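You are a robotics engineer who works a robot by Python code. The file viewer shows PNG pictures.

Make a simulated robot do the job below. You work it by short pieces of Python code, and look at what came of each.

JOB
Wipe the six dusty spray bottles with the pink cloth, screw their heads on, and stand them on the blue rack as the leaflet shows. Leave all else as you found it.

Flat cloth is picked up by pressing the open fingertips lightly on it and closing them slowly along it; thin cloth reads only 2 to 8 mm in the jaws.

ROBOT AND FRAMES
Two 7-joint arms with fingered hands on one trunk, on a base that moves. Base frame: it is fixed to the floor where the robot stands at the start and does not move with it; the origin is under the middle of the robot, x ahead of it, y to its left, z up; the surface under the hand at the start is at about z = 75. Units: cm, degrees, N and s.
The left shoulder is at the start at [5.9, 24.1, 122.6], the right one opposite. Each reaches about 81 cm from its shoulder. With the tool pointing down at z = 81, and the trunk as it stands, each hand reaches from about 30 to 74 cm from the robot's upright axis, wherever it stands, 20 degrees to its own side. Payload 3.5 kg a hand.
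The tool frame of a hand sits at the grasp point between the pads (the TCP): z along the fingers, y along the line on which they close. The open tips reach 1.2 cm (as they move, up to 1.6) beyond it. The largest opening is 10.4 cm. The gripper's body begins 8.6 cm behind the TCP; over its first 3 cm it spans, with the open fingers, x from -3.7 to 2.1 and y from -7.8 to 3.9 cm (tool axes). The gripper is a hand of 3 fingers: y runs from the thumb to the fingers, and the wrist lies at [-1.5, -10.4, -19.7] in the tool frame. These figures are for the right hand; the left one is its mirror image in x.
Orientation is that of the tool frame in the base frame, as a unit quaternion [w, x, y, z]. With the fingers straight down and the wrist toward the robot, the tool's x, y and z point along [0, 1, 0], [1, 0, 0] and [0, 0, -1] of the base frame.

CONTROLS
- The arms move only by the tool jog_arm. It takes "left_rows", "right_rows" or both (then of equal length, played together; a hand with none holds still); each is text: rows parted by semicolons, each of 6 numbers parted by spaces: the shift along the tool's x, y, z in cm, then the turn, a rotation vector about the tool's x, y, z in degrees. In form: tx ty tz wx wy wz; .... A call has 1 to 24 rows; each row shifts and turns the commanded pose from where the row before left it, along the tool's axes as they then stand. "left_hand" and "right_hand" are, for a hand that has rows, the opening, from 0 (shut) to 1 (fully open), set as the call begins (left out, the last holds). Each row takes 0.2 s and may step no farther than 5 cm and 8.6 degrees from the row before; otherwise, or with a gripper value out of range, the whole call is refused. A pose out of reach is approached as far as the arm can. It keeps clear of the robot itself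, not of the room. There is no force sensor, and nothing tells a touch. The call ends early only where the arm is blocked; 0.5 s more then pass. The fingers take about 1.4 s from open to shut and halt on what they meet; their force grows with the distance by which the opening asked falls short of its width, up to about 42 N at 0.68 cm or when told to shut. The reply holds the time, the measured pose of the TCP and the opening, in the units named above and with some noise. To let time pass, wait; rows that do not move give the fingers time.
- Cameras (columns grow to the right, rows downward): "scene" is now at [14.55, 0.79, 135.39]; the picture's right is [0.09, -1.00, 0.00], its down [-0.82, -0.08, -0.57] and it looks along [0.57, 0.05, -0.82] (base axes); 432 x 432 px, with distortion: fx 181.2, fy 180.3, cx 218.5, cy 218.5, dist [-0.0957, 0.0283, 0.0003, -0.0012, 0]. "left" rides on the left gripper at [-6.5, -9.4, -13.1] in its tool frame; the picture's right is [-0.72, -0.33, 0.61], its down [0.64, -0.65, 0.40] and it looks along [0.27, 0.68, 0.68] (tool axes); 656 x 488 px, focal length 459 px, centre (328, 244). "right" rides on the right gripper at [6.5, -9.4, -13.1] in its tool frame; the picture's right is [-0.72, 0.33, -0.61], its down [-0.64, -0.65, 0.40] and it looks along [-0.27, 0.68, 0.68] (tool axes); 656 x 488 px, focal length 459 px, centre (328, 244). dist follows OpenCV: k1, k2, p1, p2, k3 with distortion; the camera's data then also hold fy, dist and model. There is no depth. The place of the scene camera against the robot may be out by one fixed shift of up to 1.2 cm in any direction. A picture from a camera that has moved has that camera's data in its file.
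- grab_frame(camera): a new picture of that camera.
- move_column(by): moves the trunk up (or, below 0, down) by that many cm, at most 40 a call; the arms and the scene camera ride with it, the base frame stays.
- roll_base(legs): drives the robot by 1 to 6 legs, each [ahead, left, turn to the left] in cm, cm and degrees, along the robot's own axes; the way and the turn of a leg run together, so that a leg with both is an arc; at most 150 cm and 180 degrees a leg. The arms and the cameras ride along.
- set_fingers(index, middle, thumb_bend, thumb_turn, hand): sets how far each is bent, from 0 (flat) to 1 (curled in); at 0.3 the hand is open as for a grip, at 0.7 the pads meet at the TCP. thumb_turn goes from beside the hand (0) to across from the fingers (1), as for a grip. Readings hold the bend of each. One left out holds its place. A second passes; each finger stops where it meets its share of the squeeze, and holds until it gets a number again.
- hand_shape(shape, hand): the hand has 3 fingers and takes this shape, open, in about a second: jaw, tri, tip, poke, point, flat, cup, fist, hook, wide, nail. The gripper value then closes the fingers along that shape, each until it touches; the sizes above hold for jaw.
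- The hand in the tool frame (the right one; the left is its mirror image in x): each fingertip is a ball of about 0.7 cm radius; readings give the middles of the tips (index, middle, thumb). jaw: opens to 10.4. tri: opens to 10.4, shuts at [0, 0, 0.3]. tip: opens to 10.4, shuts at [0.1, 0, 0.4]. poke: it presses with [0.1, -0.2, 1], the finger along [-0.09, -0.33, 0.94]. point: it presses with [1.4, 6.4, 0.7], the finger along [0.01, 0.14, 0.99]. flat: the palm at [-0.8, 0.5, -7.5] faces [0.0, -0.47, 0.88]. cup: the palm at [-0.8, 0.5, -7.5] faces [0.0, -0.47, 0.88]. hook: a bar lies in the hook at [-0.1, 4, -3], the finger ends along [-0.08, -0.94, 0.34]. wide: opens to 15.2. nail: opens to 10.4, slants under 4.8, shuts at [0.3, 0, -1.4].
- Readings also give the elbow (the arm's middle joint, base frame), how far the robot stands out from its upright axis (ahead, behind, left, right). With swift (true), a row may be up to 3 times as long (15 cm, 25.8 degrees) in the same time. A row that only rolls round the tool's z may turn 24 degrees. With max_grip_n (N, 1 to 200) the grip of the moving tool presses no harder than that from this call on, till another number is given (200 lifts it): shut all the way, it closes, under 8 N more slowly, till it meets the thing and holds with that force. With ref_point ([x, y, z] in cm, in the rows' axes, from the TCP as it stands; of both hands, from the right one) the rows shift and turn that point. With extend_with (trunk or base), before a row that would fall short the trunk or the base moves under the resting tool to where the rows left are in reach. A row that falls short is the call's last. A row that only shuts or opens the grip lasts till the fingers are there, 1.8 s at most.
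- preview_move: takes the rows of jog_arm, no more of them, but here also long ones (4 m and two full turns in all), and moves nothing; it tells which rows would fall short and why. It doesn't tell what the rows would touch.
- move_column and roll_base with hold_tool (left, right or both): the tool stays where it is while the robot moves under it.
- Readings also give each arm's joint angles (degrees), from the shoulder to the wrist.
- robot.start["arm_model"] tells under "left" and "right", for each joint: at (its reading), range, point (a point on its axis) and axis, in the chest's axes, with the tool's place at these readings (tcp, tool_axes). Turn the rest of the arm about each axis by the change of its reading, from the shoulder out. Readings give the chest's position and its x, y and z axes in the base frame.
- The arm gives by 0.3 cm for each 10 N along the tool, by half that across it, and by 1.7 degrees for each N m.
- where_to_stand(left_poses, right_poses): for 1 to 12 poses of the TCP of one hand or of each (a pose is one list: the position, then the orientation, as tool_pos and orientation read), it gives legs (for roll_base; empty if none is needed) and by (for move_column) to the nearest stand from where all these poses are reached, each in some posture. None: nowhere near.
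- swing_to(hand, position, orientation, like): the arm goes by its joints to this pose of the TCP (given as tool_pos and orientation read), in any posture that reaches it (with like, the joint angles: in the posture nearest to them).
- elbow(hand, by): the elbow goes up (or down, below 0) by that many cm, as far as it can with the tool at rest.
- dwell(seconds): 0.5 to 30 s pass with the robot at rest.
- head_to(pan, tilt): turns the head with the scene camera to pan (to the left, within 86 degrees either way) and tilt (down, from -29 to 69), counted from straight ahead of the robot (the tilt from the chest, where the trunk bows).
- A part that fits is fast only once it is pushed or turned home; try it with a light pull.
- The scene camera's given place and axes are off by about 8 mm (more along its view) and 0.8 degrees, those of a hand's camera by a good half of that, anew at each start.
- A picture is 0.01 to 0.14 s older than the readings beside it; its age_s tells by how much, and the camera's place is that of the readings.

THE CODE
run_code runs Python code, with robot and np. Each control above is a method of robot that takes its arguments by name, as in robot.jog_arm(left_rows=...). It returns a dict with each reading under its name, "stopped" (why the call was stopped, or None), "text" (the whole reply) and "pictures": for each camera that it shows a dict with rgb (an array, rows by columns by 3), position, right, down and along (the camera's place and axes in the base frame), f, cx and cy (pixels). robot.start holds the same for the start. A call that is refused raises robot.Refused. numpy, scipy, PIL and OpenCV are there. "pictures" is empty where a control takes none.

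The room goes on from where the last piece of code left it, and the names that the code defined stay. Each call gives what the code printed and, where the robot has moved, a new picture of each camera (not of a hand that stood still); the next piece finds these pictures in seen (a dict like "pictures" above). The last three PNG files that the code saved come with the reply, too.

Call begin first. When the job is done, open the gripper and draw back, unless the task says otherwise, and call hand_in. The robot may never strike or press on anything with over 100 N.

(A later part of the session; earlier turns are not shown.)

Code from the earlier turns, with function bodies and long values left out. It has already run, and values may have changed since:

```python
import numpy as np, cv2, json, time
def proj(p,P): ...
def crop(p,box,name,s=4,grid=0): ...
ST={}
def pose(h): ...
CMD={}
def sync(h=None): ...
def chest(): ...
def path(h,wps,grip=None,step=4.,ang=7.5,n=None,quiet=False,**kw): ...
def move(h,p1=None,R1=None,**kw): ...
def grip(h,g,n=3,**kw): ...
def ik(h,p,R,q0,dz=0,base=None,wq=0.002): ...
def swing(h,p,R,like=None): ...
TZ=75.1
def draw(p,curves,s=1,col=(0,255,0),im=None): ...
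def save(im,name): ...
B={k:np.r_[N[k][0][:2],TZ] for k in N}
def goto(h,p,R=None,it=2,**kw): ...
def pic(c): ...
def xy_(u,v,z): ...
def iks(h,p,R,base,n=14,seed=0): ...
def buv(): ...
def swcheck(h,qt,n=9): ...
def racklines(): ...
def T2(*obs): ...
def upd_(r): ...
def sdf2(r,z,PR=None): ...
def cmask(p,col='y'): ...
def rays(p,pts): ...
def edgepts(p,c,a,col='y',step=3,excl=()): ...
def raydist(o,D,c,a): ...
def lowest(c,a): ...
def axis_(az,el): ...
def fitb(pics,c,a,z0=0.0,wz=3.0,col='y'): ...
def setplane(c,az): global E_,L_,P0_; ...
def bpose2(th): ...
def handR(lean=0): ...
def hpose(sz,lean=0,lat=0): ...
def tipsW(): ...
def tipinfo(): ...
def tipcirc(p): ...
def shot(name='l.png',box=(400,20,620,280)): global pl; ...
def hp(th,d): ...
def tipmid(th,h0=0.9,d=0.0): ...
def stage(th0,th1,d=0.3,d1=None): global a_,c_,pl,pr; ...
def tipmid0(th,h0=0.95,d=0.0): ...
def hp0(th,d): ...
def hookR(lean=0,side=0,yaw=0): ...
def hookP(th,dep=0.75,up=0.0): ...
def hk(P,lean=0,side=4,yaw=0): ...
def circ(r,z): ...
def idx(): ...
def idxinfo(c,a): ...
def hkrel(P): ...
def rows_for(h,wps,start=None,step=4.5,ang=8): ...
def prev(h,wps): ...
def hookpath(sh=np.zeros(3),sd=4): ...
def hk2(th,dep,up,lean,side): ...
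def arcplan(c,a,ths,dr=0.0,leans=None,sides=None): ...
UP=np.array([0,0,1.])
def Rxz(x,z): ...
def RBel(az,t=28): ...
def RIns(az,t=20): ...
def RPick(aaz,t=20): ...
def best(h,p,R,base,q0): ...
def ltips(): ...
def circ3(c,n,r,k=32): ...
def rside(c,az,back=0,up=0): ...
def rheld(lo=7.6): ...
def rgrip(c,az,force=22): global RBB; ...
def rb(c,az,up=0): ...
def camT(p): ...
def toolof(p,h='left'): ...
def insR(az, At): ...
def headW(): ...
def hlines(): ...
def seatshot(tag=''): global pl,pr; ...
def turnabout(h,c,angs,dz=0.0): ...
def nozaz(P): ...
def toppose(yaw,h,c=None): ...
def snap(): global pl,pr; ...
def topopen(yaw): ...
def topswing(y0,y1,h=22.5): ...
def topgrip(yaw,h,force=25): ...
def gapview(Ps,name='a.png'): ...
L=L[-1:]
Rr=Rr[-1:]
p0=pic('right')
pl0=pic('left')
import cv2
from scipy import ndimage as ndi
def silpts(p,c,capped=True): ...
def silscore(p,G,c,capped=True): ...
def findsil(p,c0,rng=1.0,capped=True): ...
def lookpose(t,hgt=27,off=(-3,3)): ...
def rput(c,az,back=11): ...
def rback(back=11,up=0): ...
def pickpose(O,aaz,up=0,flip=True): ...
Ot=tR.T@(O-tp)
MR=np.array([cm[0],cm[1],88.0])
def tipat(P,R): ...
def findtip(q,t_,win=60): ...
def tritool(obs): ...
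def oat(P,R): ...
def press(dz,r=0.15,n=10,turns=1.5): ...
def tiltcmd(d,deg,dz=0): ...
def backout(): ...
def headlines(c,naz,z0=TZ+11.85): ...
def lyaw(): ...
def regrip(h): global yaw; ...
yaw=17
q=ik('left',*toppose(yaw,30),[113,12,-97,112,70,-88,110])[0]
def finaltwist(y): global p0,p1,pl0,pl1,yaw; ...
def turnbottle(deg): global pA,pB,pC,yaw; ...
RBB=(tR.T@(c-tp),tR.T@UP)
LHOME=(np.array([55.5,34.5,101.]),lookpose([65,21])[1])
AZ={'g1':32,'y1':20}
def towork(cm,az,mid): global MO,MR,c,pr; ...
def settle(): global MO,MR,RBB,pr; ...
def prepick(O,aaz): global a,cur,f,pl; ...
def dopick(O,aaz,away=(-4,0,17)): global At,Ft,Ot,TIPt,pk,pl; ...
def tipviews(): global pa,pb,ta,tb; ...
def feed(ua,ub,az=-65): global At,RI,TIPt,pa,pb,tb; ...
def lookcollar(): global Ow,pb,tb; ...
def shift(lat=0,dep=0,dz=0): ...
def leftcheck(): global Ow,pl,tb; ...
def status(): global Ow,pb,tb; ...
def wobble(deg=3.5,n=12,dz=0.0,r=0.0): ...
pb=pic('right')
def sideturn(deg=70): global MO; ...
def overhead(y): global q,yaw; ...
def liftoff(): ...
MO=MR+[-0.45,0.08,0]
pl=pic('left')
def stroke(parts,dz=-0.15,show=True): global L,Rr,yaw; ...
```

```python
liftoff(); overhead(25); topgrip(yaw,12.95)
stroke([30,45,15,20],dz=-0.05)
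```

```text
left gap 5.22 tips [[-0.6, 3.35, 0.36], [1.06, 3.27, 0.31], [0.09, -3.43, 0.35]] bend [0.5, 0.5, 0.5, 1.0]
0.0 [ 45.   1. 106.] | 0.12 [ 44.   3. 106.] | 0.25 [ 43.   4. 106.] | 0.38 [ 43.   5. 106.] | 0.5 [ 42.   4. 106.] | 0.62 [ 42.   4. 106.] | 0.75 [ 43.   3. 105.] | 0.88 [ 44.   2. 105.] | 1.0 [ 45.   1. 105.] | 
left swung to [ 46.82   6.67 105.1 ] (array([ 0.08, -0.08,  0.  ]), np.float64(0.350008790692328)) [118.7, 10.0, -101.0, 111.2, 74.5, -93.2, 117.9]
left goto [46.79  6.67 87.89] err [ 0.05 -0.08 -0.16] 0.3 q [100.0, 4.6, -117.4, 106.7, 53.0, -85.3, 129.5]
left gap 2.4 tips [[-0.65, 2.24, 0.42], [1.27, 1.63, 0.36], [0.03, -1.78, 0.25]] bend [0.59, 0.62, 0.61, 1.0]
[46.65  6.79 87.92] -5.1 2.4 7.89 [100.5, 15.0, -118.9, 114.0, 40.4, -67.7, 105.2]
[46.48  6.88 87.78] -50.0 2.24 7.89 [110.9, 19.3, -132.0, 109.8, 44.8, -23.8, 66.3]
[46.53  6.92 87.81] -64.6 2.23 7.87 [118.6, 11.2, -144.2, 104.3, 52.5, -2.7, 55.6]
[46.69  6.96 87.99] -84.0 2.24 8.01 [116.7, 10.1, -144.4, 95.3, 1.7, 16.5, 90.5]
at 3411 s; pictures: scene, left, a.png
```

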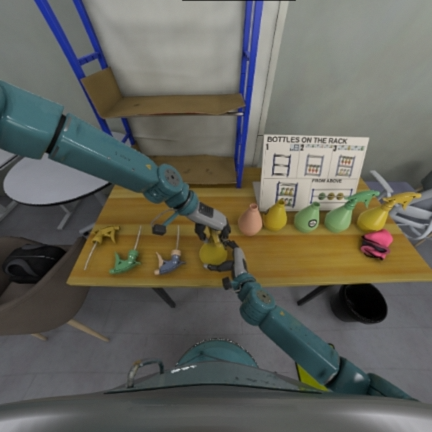

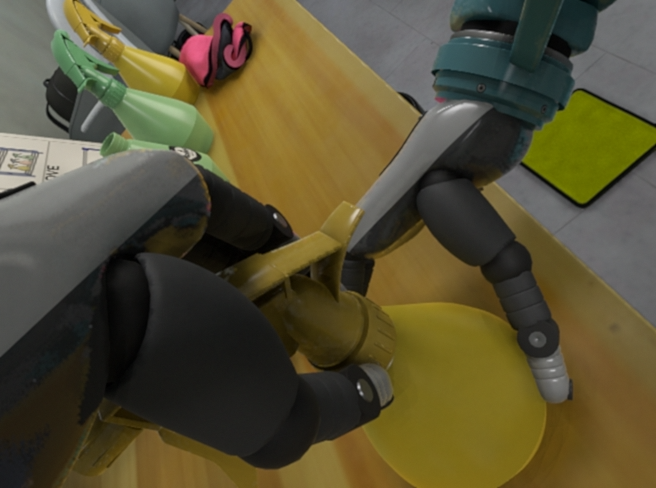

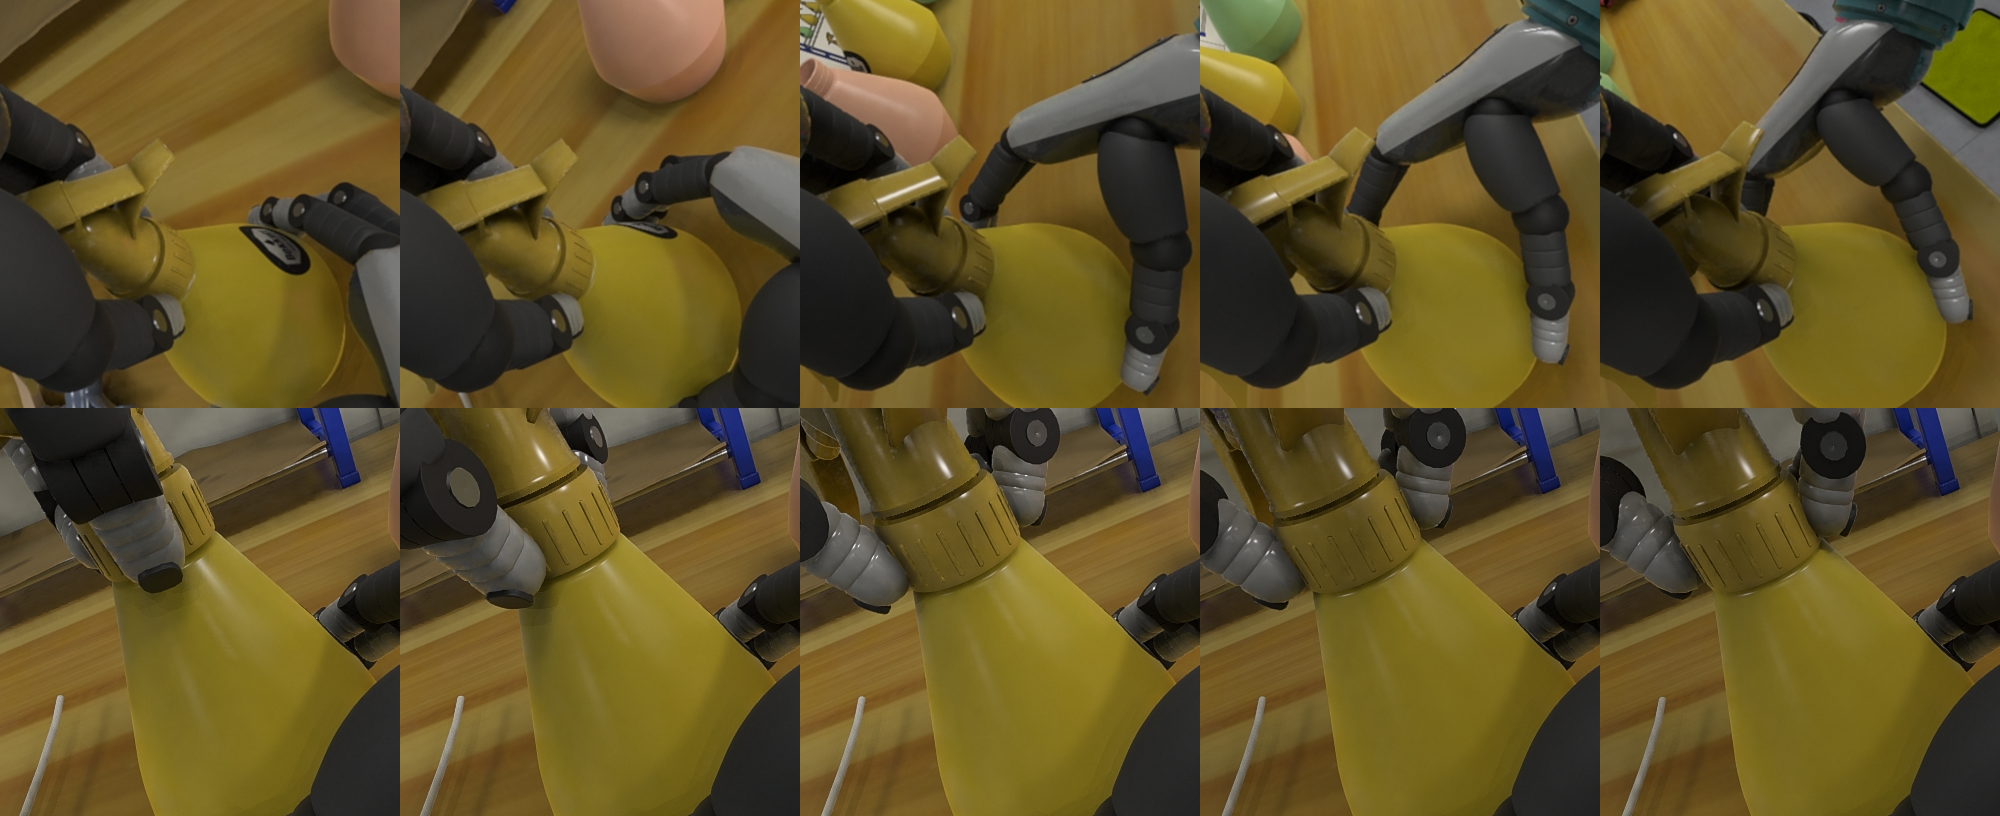

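```python
finaltwist(-68)
print(ST['left_joint angles'])
```

```text
left gap 5.21 tips [[-0.54, 3.32, 0.44], [1.06, 3.41, 0.41], [-0.1, -3.46, 0.29]] bend [0.5, 0.49, 0.5, 1.0]
left goto [46.45  6.88 88.  ] err [-0.02  0.03  0.  ] 0.2 q [119.2, 9.8, -145.7, 102.9, 8.6, 1.8, 98.1]
left gap 1.56 tips [[-0.61, 0.72, 0.21], [1.16, 2.1, 0.45], [0.13, -1.61, 0.24]] bend [0.71, 0.59, 0.62, 1.0]
[46.31  6.8  88.04] -92.06220256254022 0.89 7.42
left gap 5.22 tips [[-0.71, 3.29, 0.38], [1.01, 3.27, 0.43], [0.03, -3.41, 0.3]] bend [0.5, 0.5, 0.5, 1.0]
[118.7, 10.5, -145.2, 102.6, -4.6, 1.9, 110.8]
at 3423 s; pictures: scene, left, a.png
```

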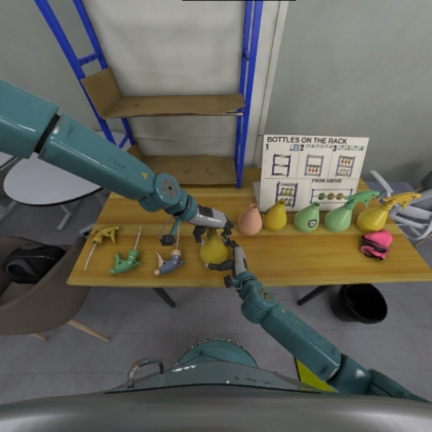

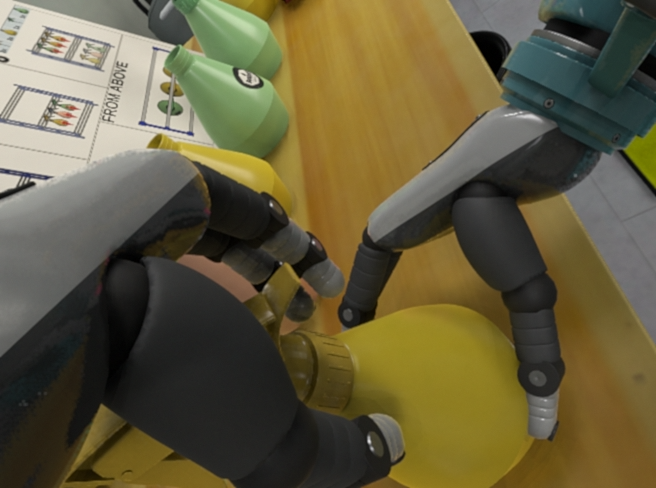

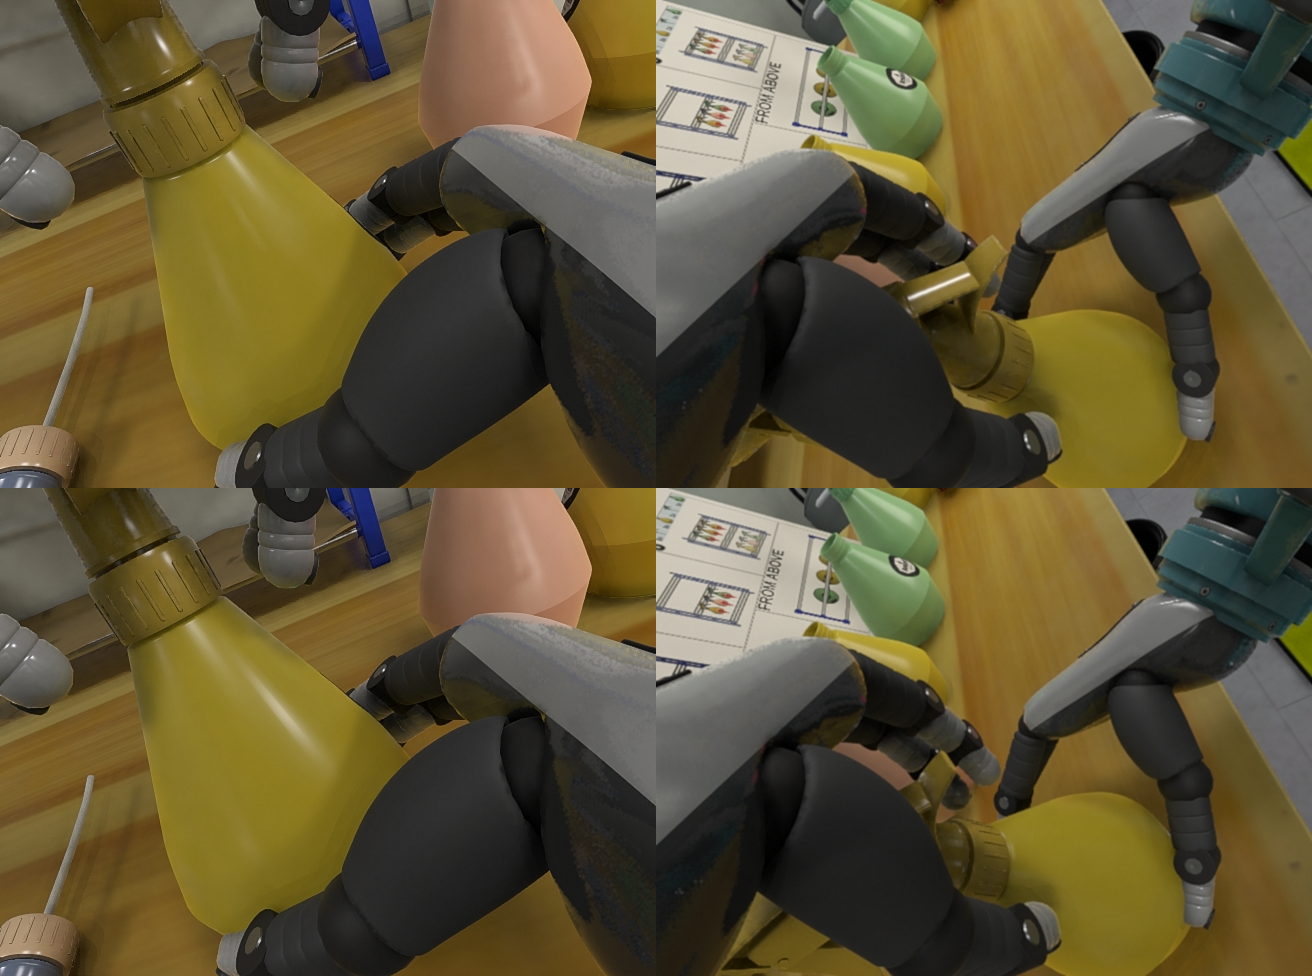

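```python
grip('right',0.85,n=4); grip('right',1.0,n=4); sync('right')
upd_(robot.dwell(seconds=1.0))
p1=pic('right'); pl1=pic('left')
tp,tR=pose('right'); c=tp+tR@RBB[0]; c[2]=TZ
print(c,findsil(p1,c),findsil(p0,c))
save(np.vstack([np.hstack([p0['rgb'],pl0['rgb']]),np.hstack([p1['rgb'],pl1['rgb']])]),'a.png')
```

```text
right gap 8.73 tips [[0.57, 5.14, 0.45], [-1.04, 5.05, 0.46], [0.01, -5.27, 0.3]] bend [0.36, 0.36, 0.37, 0.98]
right gap 9.56 tips [[0.64, 5.78, 0.31], [-1.21, 5.92, 0.37], [-0.04, -5.89, 0.09]] bend [0.31, 0.3, 0.35, 0.97]
[47.   6.8 75.1] (array([47.68,  6.72, 75.1 ]), np.float32(8.007823)) (array([47.23,  6.6 , 75.1 ]), np.float32(9.134696))
at 3434 s; pictures: scene, right, a.png
```

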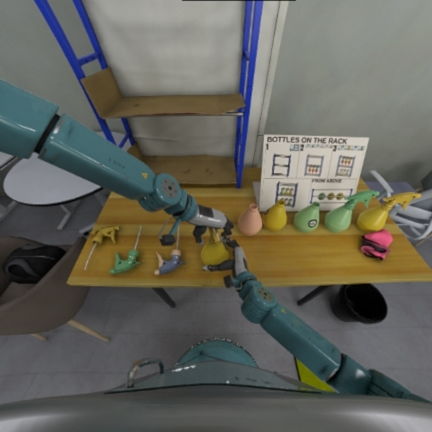

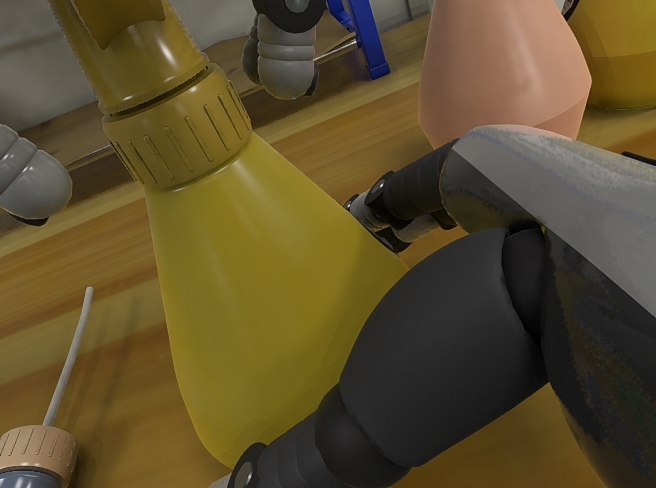

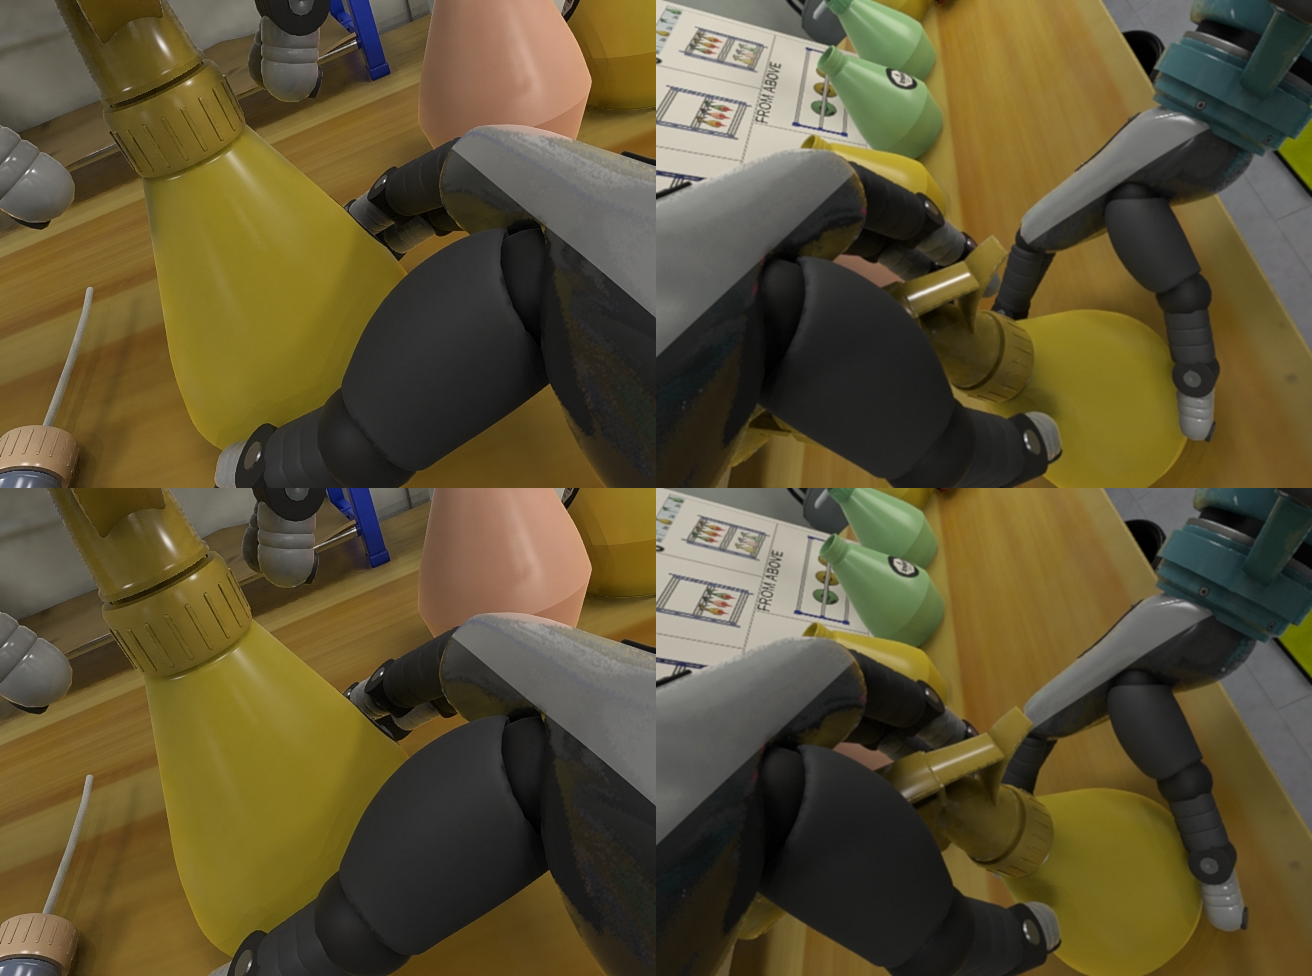

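```python
def findring(p,c0,z,r=1.57,rng=1.0):
    G=cv2.GaussianBlur(cv2.cvtColor(p['rgb'],cv2.COLOR_RGB2LAB).astype(np.float32),(0,0),0.8)[...,0]
    cam=np.array(p['position']); az=np.arctan2(cam[1]-c0[1],cam[0]-c0[0]); th=az+np.radians(np.linspace(-60,60,25))
    E=np.c_[np.cos(th),np.sin(th),0*th]; best=(-1e9,None)
    def val(P):
        uv=np.array([proj(p,x)[:2] for x in P]); return ndi.map_coordinates(G,uv[:,::-1].T,order=1,mode='nearest')
    for dx in np.arange(-rng,rng+.01,0.05):
        for dy in np.arange(-rng,rng+.01,0.05):
            c=np.array([c0[0]+dx,c0[1]+dy,z]); P=c+r*E
            g=val(P); s=np.mean(np.minimum(np.minimum(val(P+[0,0,0.2]),val(P-[0,0,0.25]))-g,20))
            if s>best[0]: best=(s,c)
    return best[1],best[0]
cg,s=findring(pl1,MO,TZ+13.2,1.5); print(cg,s,MO)
cg0,s=findring(pl0,MO,TZ+13.2,1.5); print(cg0,s)
save(np.hstack([np.array(draw(q_,[circ3(c_,UP,1.5),circ3(np.array([c_[0],c_[1],TZ+11.5]),UP,1.62),circ3(np.array([c_[0],c_[1],TZ+3.65]),UP,4.45)],s=3))[700:,700:1750] for q_,c_ in ((pl1,cg),(pl0,cg0))]),'a.png')
```

```text
[46.6   6.28 88.3 ] 14.043313 [46.65  6.93 88.  ]
[47.35  6.43 88.3 ] 18.935303
at 3434 s; pictures: none, as the robot has not moved
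```

```python
ims=[np.array(draw(q_,[circ3(c_,UP,1.5),circ3(np.array([c_[0],c_[1],TZ+11.5]),UP,1.62),circ3(np.array([c_[0],c_[1],TZ+3.65]),UP,4.45)],s=3))[700:,700:1750] for q_,c_ in ((pl1,cg),(pl0,cg0))]
print([i.shape for i in ims]); save(np.hstack(ims),'c.png')
```

```text
[(764, 1050, 3), (764, 1050, 3)]
at 3434 s; pictures: none, as the robot has not moved
```

```python
save(np.hstack([i[:,100:1000] for i in ims]),'a.png')
```

```text
at 3434 s; pictures: a.png
```

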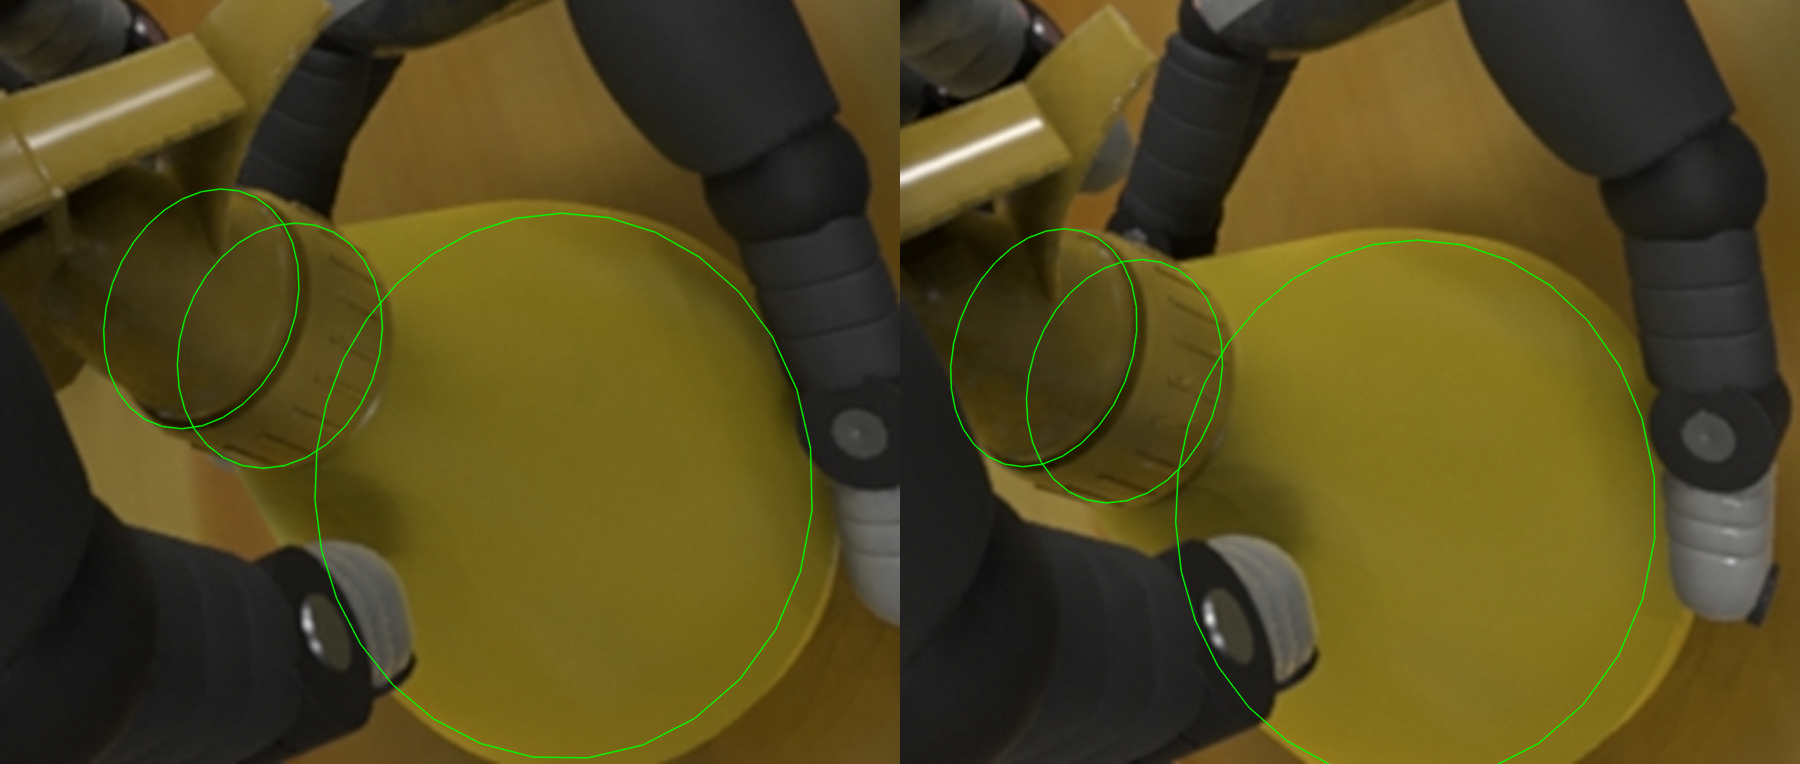

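```python
MO=np.array([46.26,6.5,88.0])
c=np.array([46.6,6.45,TZ])
goto('right',*rside(c,68),it=1,step=0.5)
grip('right',0.0,n=5,max_grip_n=22); rheld()
tp,tR=pose('right'); RBB=(tR.T@(c-tp),tR.T@UP)
def locate():
    global pl
    pl=pic('left'); tp,tR=pose('left'); cg,s=findring(pl,MO,TZ+13.2,1.5)
    cg=cg+tR@[-0.23,-0.33,0]; print('collar',cg,s,tR.T@(cg-tp)); return np.array([cg[0],cg[1],88.0])
MO=locate()
goto('left',*toppose(yaw,13.0),it=1,step=1.2)
p0=pic('right'); pl0=pic('left')
grip('left',0.0,n=5,max_grip_n=28)
```

```text
right goto [46.66  6.4  78.9 ] err [ 0.08 -0.01  0.03] 0.4 q [5.2, 15.5, -46.4, 100.9, -41.4, -33.6, 128.3]
right gap 8.44 tips [[0.64, 4.88, 0.46], [-1.05, 4.69, 0.42], [0.03, -4.87, 0.33]] bend [0.38, 0.39, 0.37, 0.98]
collar [46.62  6.37 88.3 ] 17.602087 [-0.03  0.41 -0.31]
left goto [46.52  6.45 88.03] err [ 0.08  0.16 -0.07] 0.2 q [119.2, 9.1, -145.4, 102.5, -3.9, 1.7, 111.2]
left gap 2.53 tips [[-0.68, 1.95, 0.4], [1.14, 1.89, 0.29], [-0.02, -2.01, 0.23]] bend [0.61, 0.61, 0.59, 1.0]
at 3446 s; pictures: scene, right, left
```

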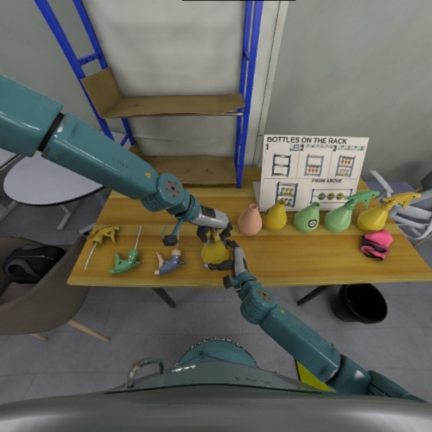

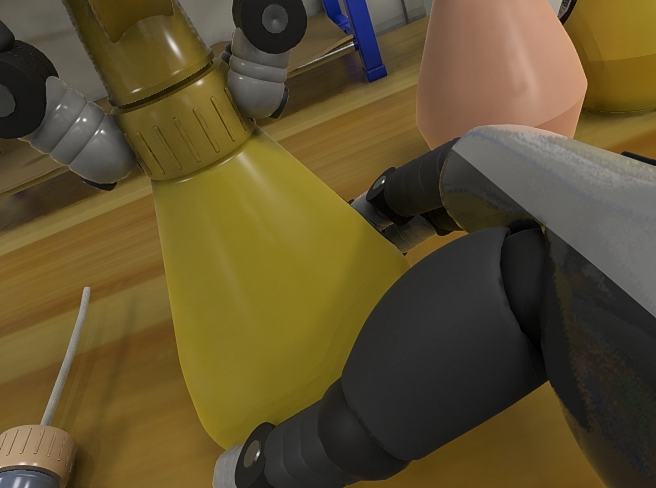

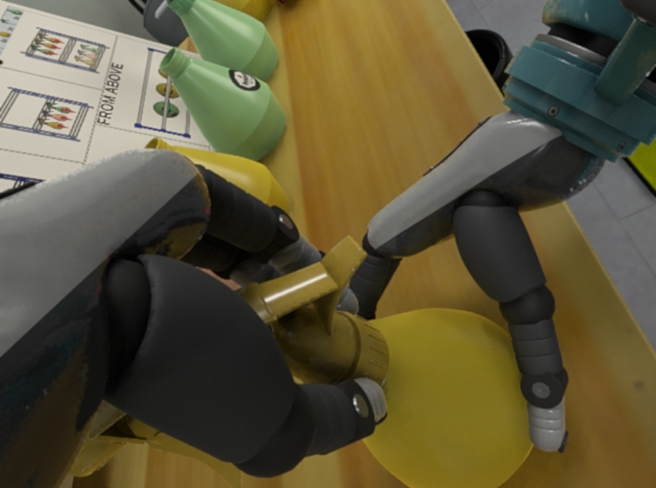

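```python
y=yaw
path('left',turnabout('left',MO,[-4,-8,-12,-16,-20],dz=0),ang=8.5,quiet=True)
print(pose('left')[0],lyaw(),ST['left_finger_gap'],ST['right_finger_gap'])
grip('left',0.5,n=3); sync('left')
topswing(y-20,y,h=13.0); p1=pic('right'); pl1=pic('left')
save(np.vstack([np.hstack([p0['rgb'],pl0['rgb']]),np.hstack([p1['rgb'],pl1['rgb']])]),'a.png')
MO=locate(); print(ST['left_joint angles'])
```

```text
[46.63  6.43 87.89] -87.59381647096589 2.34 8.45
left gap 5.07 tips [[-0.63, 3.3, 0.34], [1.06, 3.45, 0.4], [0.0, -3.42, 0.23]] bend [0.5, 0.49, 0.51, 1.0]
collar [46.54  6.34 88.3 ] 15.919909 [ 0.2  -0.06 -0.08]
[119.5, 9.1, -145.3, 102.9, -8.8, 1.8, 116.1]
at 3451 s; pictures: scene, left, a.png
```

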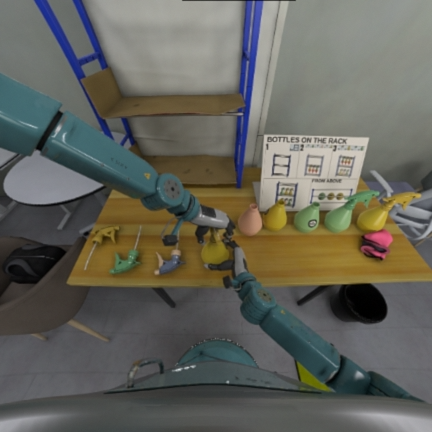

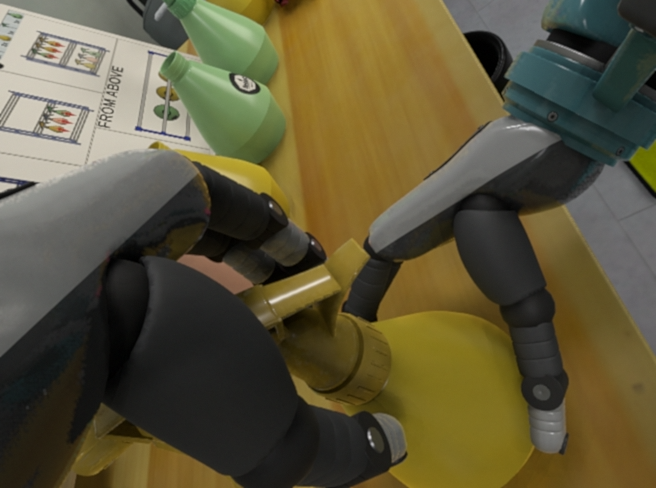

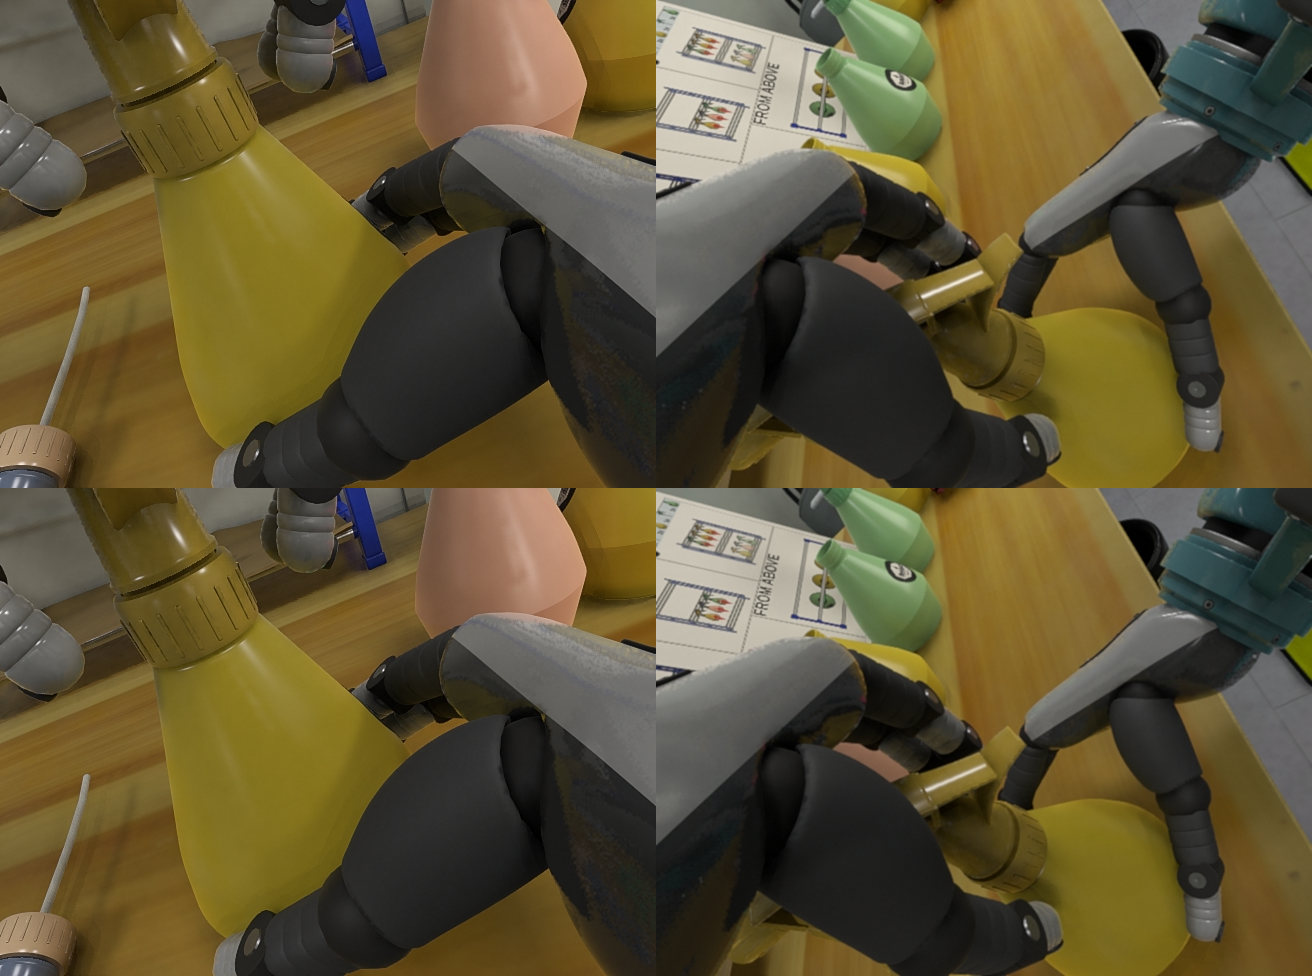

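```python
c=turnbottle(73); print(c)
print(ST['left_joint angles']); swcheck('left',[88,39,-67,67,80,-92,24])
```

```text
left goto [46.42  6.34 88.12] err [0.07 0.08 0.12] 0.3 q [119.3, 9.0, -145.4, 102.8, -8.7, 1.4, 116.1]
left gap 2.4 tips [[-0.59, 1.88, 0.42], [1.14, 1.95, 0.4], [-0.05, -2.01, 0.32]] bend [0.61, 0.6, 0.61, 1.0]
right gap 10.16 tips [[0.73, 5.74, 0.34], [-1.17, 5.9, 0.46], [-0.02, -5.88, 0.16]] bend [0.3, 0.3, 0.32, 0.97]
left gap 4.99 tips [[-0.63, 3.28, 0.43], [1.21, 3.27, 0.38], [-0.01, -3.43, 0.27]] bend [0.5, 0.5, 0.51, 1.0]
[46.58  6.33 75.1 ] [46.71  6.31 75.1 ] 7.2354574 [46.36  6.01 75.1 ] 8.350757
[46.23  6.03 75.1 ]
[115.7, 8.6, -110.5, 67.8, -29.5, 85.8, 81.5]
0.0 [ 45.   1. 106.] | 0.12 [ 49.  -8. 111.] | 0.25 [ 56. -11. 118.] | 0.38 [ 66.  -7. 122.] | 0.5 [ 74.   1. 122.] | 0.62 [ 77.  11. 117.] | 0.75 [ 75.  20. 110.] | 0.88 [ 67.  25. 103.] | 1.0 [ 57.  28. 101.] |
at 3467 s; pictures: scene, right, left, a.png
```

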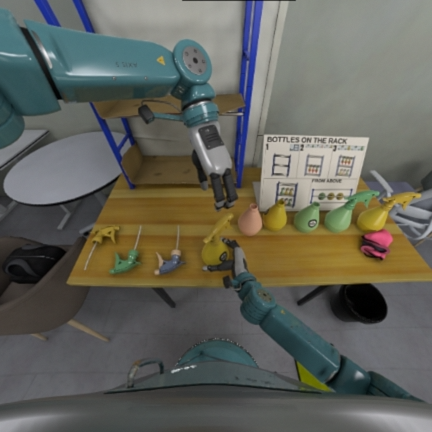

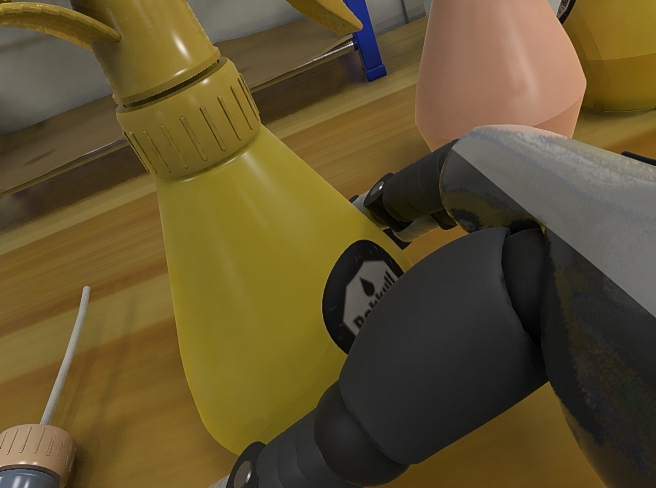

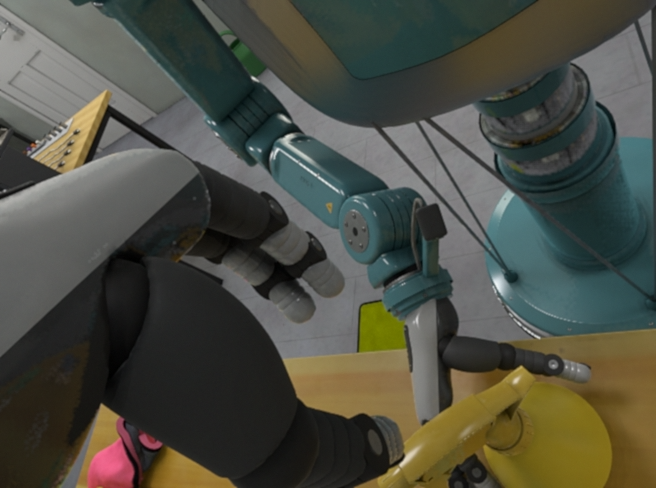

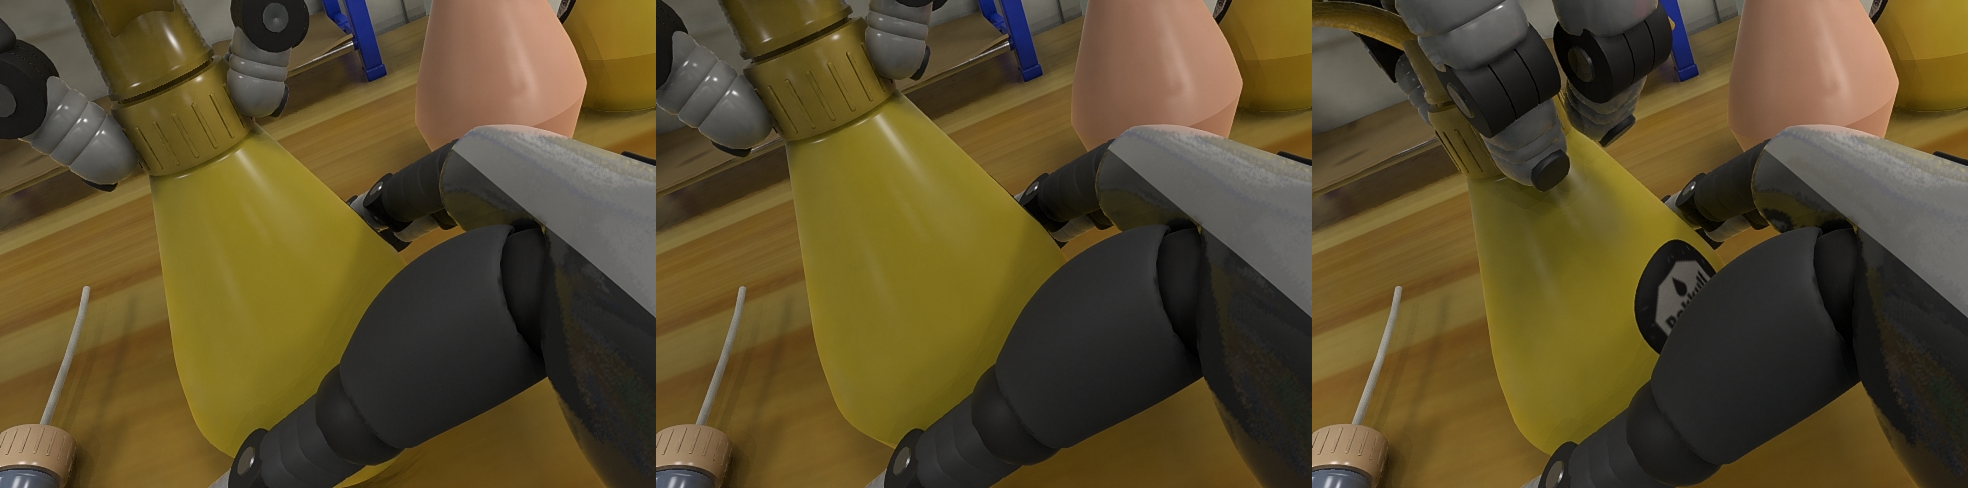

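```python
def handover(c):
    global RBB
    goto('right',*rside(c,68),it=1,step=0.5)
    grip('right',0.0,n=4,max_grip_n=22); rheld()
    tp,tR=pose('right'); RBB=(tR.T@(c-tp),tR.T@UP); print(RBB)
handover(c)
q=ik('left',*toppose(10,32),[113,12,-97,112,70,-88,105])[0]; swcheck('left',q)
swing('left',*toppose(10,32),like=list(q)); swcheck('left',[88,39,-67,67,80,-92,24])
swing('left',*LHOME,like=[88,39,-67,67,80,-92,24])
P3=xy_(46,-44.5,TZ)
wps=[rb(c,68,3),rb(xy_(46,-10,TZ),45,3),rb(xy_(46,-25,TZ),32,3),rb(P3,25,3)]
print(prev('right',wps+[rb(P3,25,0)]))
```

```text
right goto [46.34  5.93 78.73] err [ 0.12 -0.06 -0.14] 0.3 q [4.2, 16.3, -45.8, 101.7, -41.2, -32.4, 128.3]
right gap 8.92 tips [[0.65, 4.98, 0.54], [-1.27, 4.52, 0.41], [-0.07, -4.97, 0.33]] bend [0.35, 0.4, 0.36, 0.98]
(array([-3.21, -0.16,  1.77]), array([ 0.88,  0.  , -0.47]))
0.0 [ 45.   1. 106.] | 0.12 [ 44.  -8. 109.] | 0.25 [ 44. -15. 113.] | 0.38 [ 46. -19. 117.] | 0.5 [ 49. -20. 119.] | 0.62 [ 51. -18. 118.] | 0.75 [ 51. -14. 114.] | 0.88 [ 49.  -8. 110.] | 1.0 [ 45.   0. 107.] | 
left swung to [ 46.61   6.15 107.1 ] (array([0.04, 0.01, 0.  ]), np.float64(0.29351020863989286)) [117.9, 15.1, -96.9, 114.9, 71.1, -88.5, 103.4]
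0.0 [ 45.   0. 107.] | 0.12 [ 47.   2. 107.] | 0.25 [ 50.   4. 108.] | 0.38 [ 52.   7. 108.] | 0.5 [ 54.  10. 107.] | 0.62 [ 56.  14. 106.] | 0.75 [ 57.  18. 104.] | 0.88 [ 57.  23. 103.] | 1.0 [ 57.  27. 101.] | 
left swung to [ 55.47  34.47 100.86] (array([-0.03, -0.03, -0.14]), np.float64(0.19828845061422015)) [87.7, 39.0, -66.8, 67.2, 80.0, -92.1, 23.8]
every row is in reach
right fingertips at the last pose, as now bent (base frame): [[54.2, -42.7, 79.0], [53.2, -42.7, 77.6], [49.6, -33.8, 78.6]]
at 3478 s; pictures: scene, right, left
```

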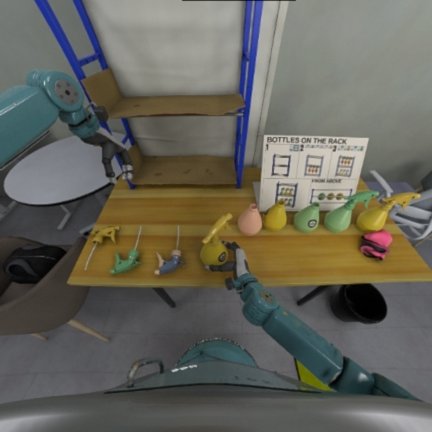

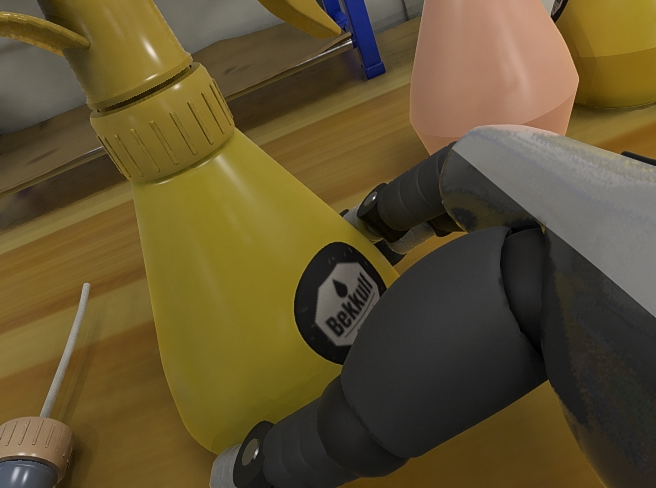

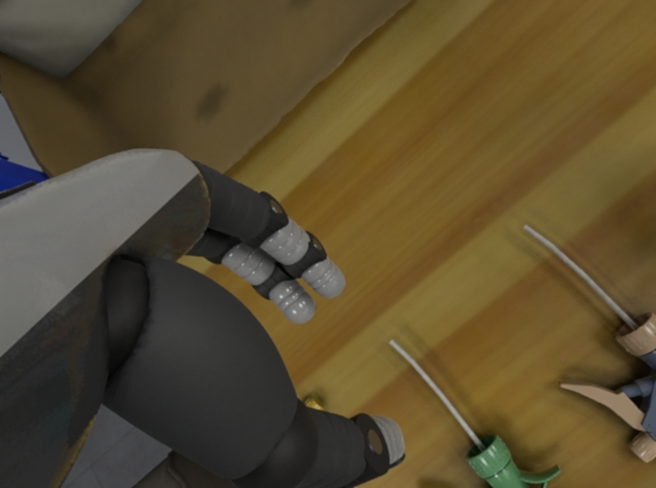

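```python
sync('right'); pA=pic('right'); move('right',*rb(c,68,1.5),step=0.7,quiet=True); rheld(); print(ST['right_finger_gap'])
P3=xy_(46.5,-44.5,TZ)
wps=[rb(xy_(47,-10,TZ),45,2),rb(xy_(47,-25,TZ),32,2),rb(P3,25,2)]
for w in wps:
    move('right',*w,step=2.2,quiet=True); rheld(); print(ST['right_finger_gap'])
pB=pic('right')
cc=rput(P3,25)
B['y3']=np.array([cc[0],cc[1],TZ]); AZ['y3']=25
pr=pic('right')
rback(9)
save(np.hstack([pA['rgb'],pB['rgb'],pr['rgb']]),'a.png')
```

```text
8.92
8.92
8.92
8.94
right goto [ 51.66 -38.37  79.27] err [-0.14  0.03 -0.09] 0.3 q [-20.7, 30.5, 5.7, 103.3, -36.2, -24.6, 146.4]
put at [ 51.76 -38.28  75.11] [ 46.47 -44.54  75.11]
right gap 9.63 tips [[0.6, 5.7, 0.33], [-1.12, 5.91, 0.36], [0.04, -5.89, 0.03]] bend [0.31, 0.3, 0.35, 0.97]
at 3495 s; pictures: scene, right, a.png
```

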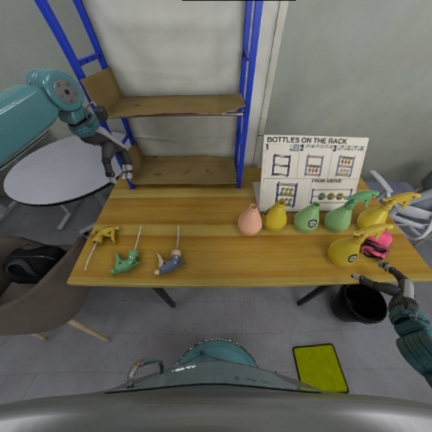

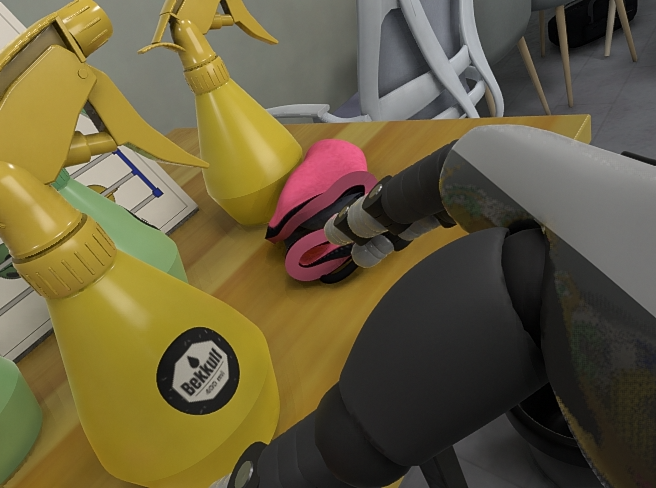

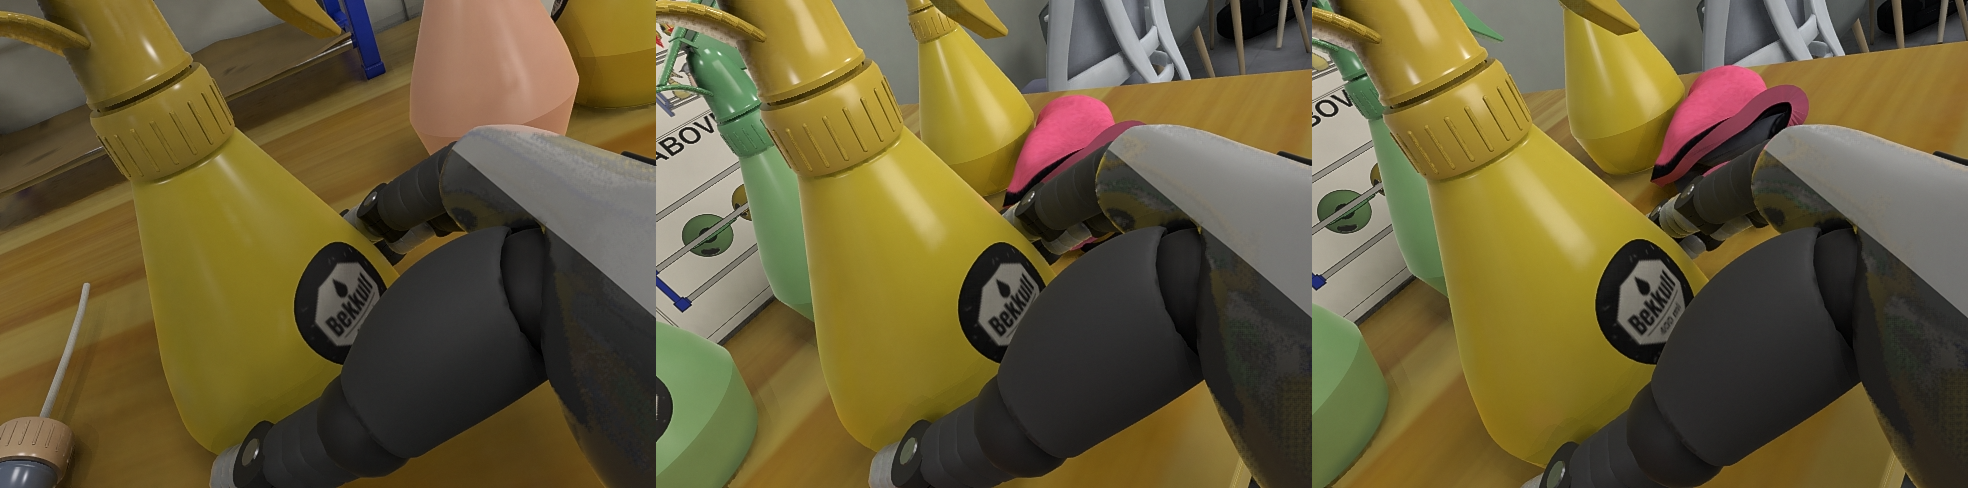

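```python
c=B['p']
for az in (-25,-18,-10,0):
    s=iks('right',*rside(c,az),chest()); print(az,[(a[0],a[1].astype(int).tolist()) for a in s[:3]])
print(robot.start['arm_model']['right'].keys() if isinstance(robot.start['arm_model']['right'],dict) else [j['range'] for j in robot.start['arm_model']['right']])
print(prev('right',[(xy_(37,-44,84),RBel(22)),(xy_(38,-25,84),RBel(15)),(xy_(46,-9,84),RBel(-10)),rside(c,-18,9),rside(c,-18,0)]))
```

```text
-25 []
-18 []
-10 [(12.3, [61, -11, -107, 39, 16, -100, -157]), (12.2, [61, -11, -108, 39, 17, -99, -157]), (12.1, [62, -11, -109, 39, 18, -99, -156])]
0 [(16.0, [66, -3, -117, 57, 19, -99, -153]), (16.0, [66, -3, -116, 57, 19, -99, -153]), (15.9, [66, -3, -116, 57, 18, -99, -153])]
dict_keys(['at', 'range', 'point', 'axis', 'slides', 'tcp', 'tool_axes'])
right hand would fall short: row 3, 4, 5 (row 3: the arm would meet the robot's body; short by 8.5 cm and 12.0 degrees; the last pose is in reach with the trunk moved by -15.0 cm; with extend_with the robot looks for a place from which the rows are in reach)
right fingertips at the last pose, as now bent (base frame): [[60.0, -1
at 3498 s; pictures: scene
```

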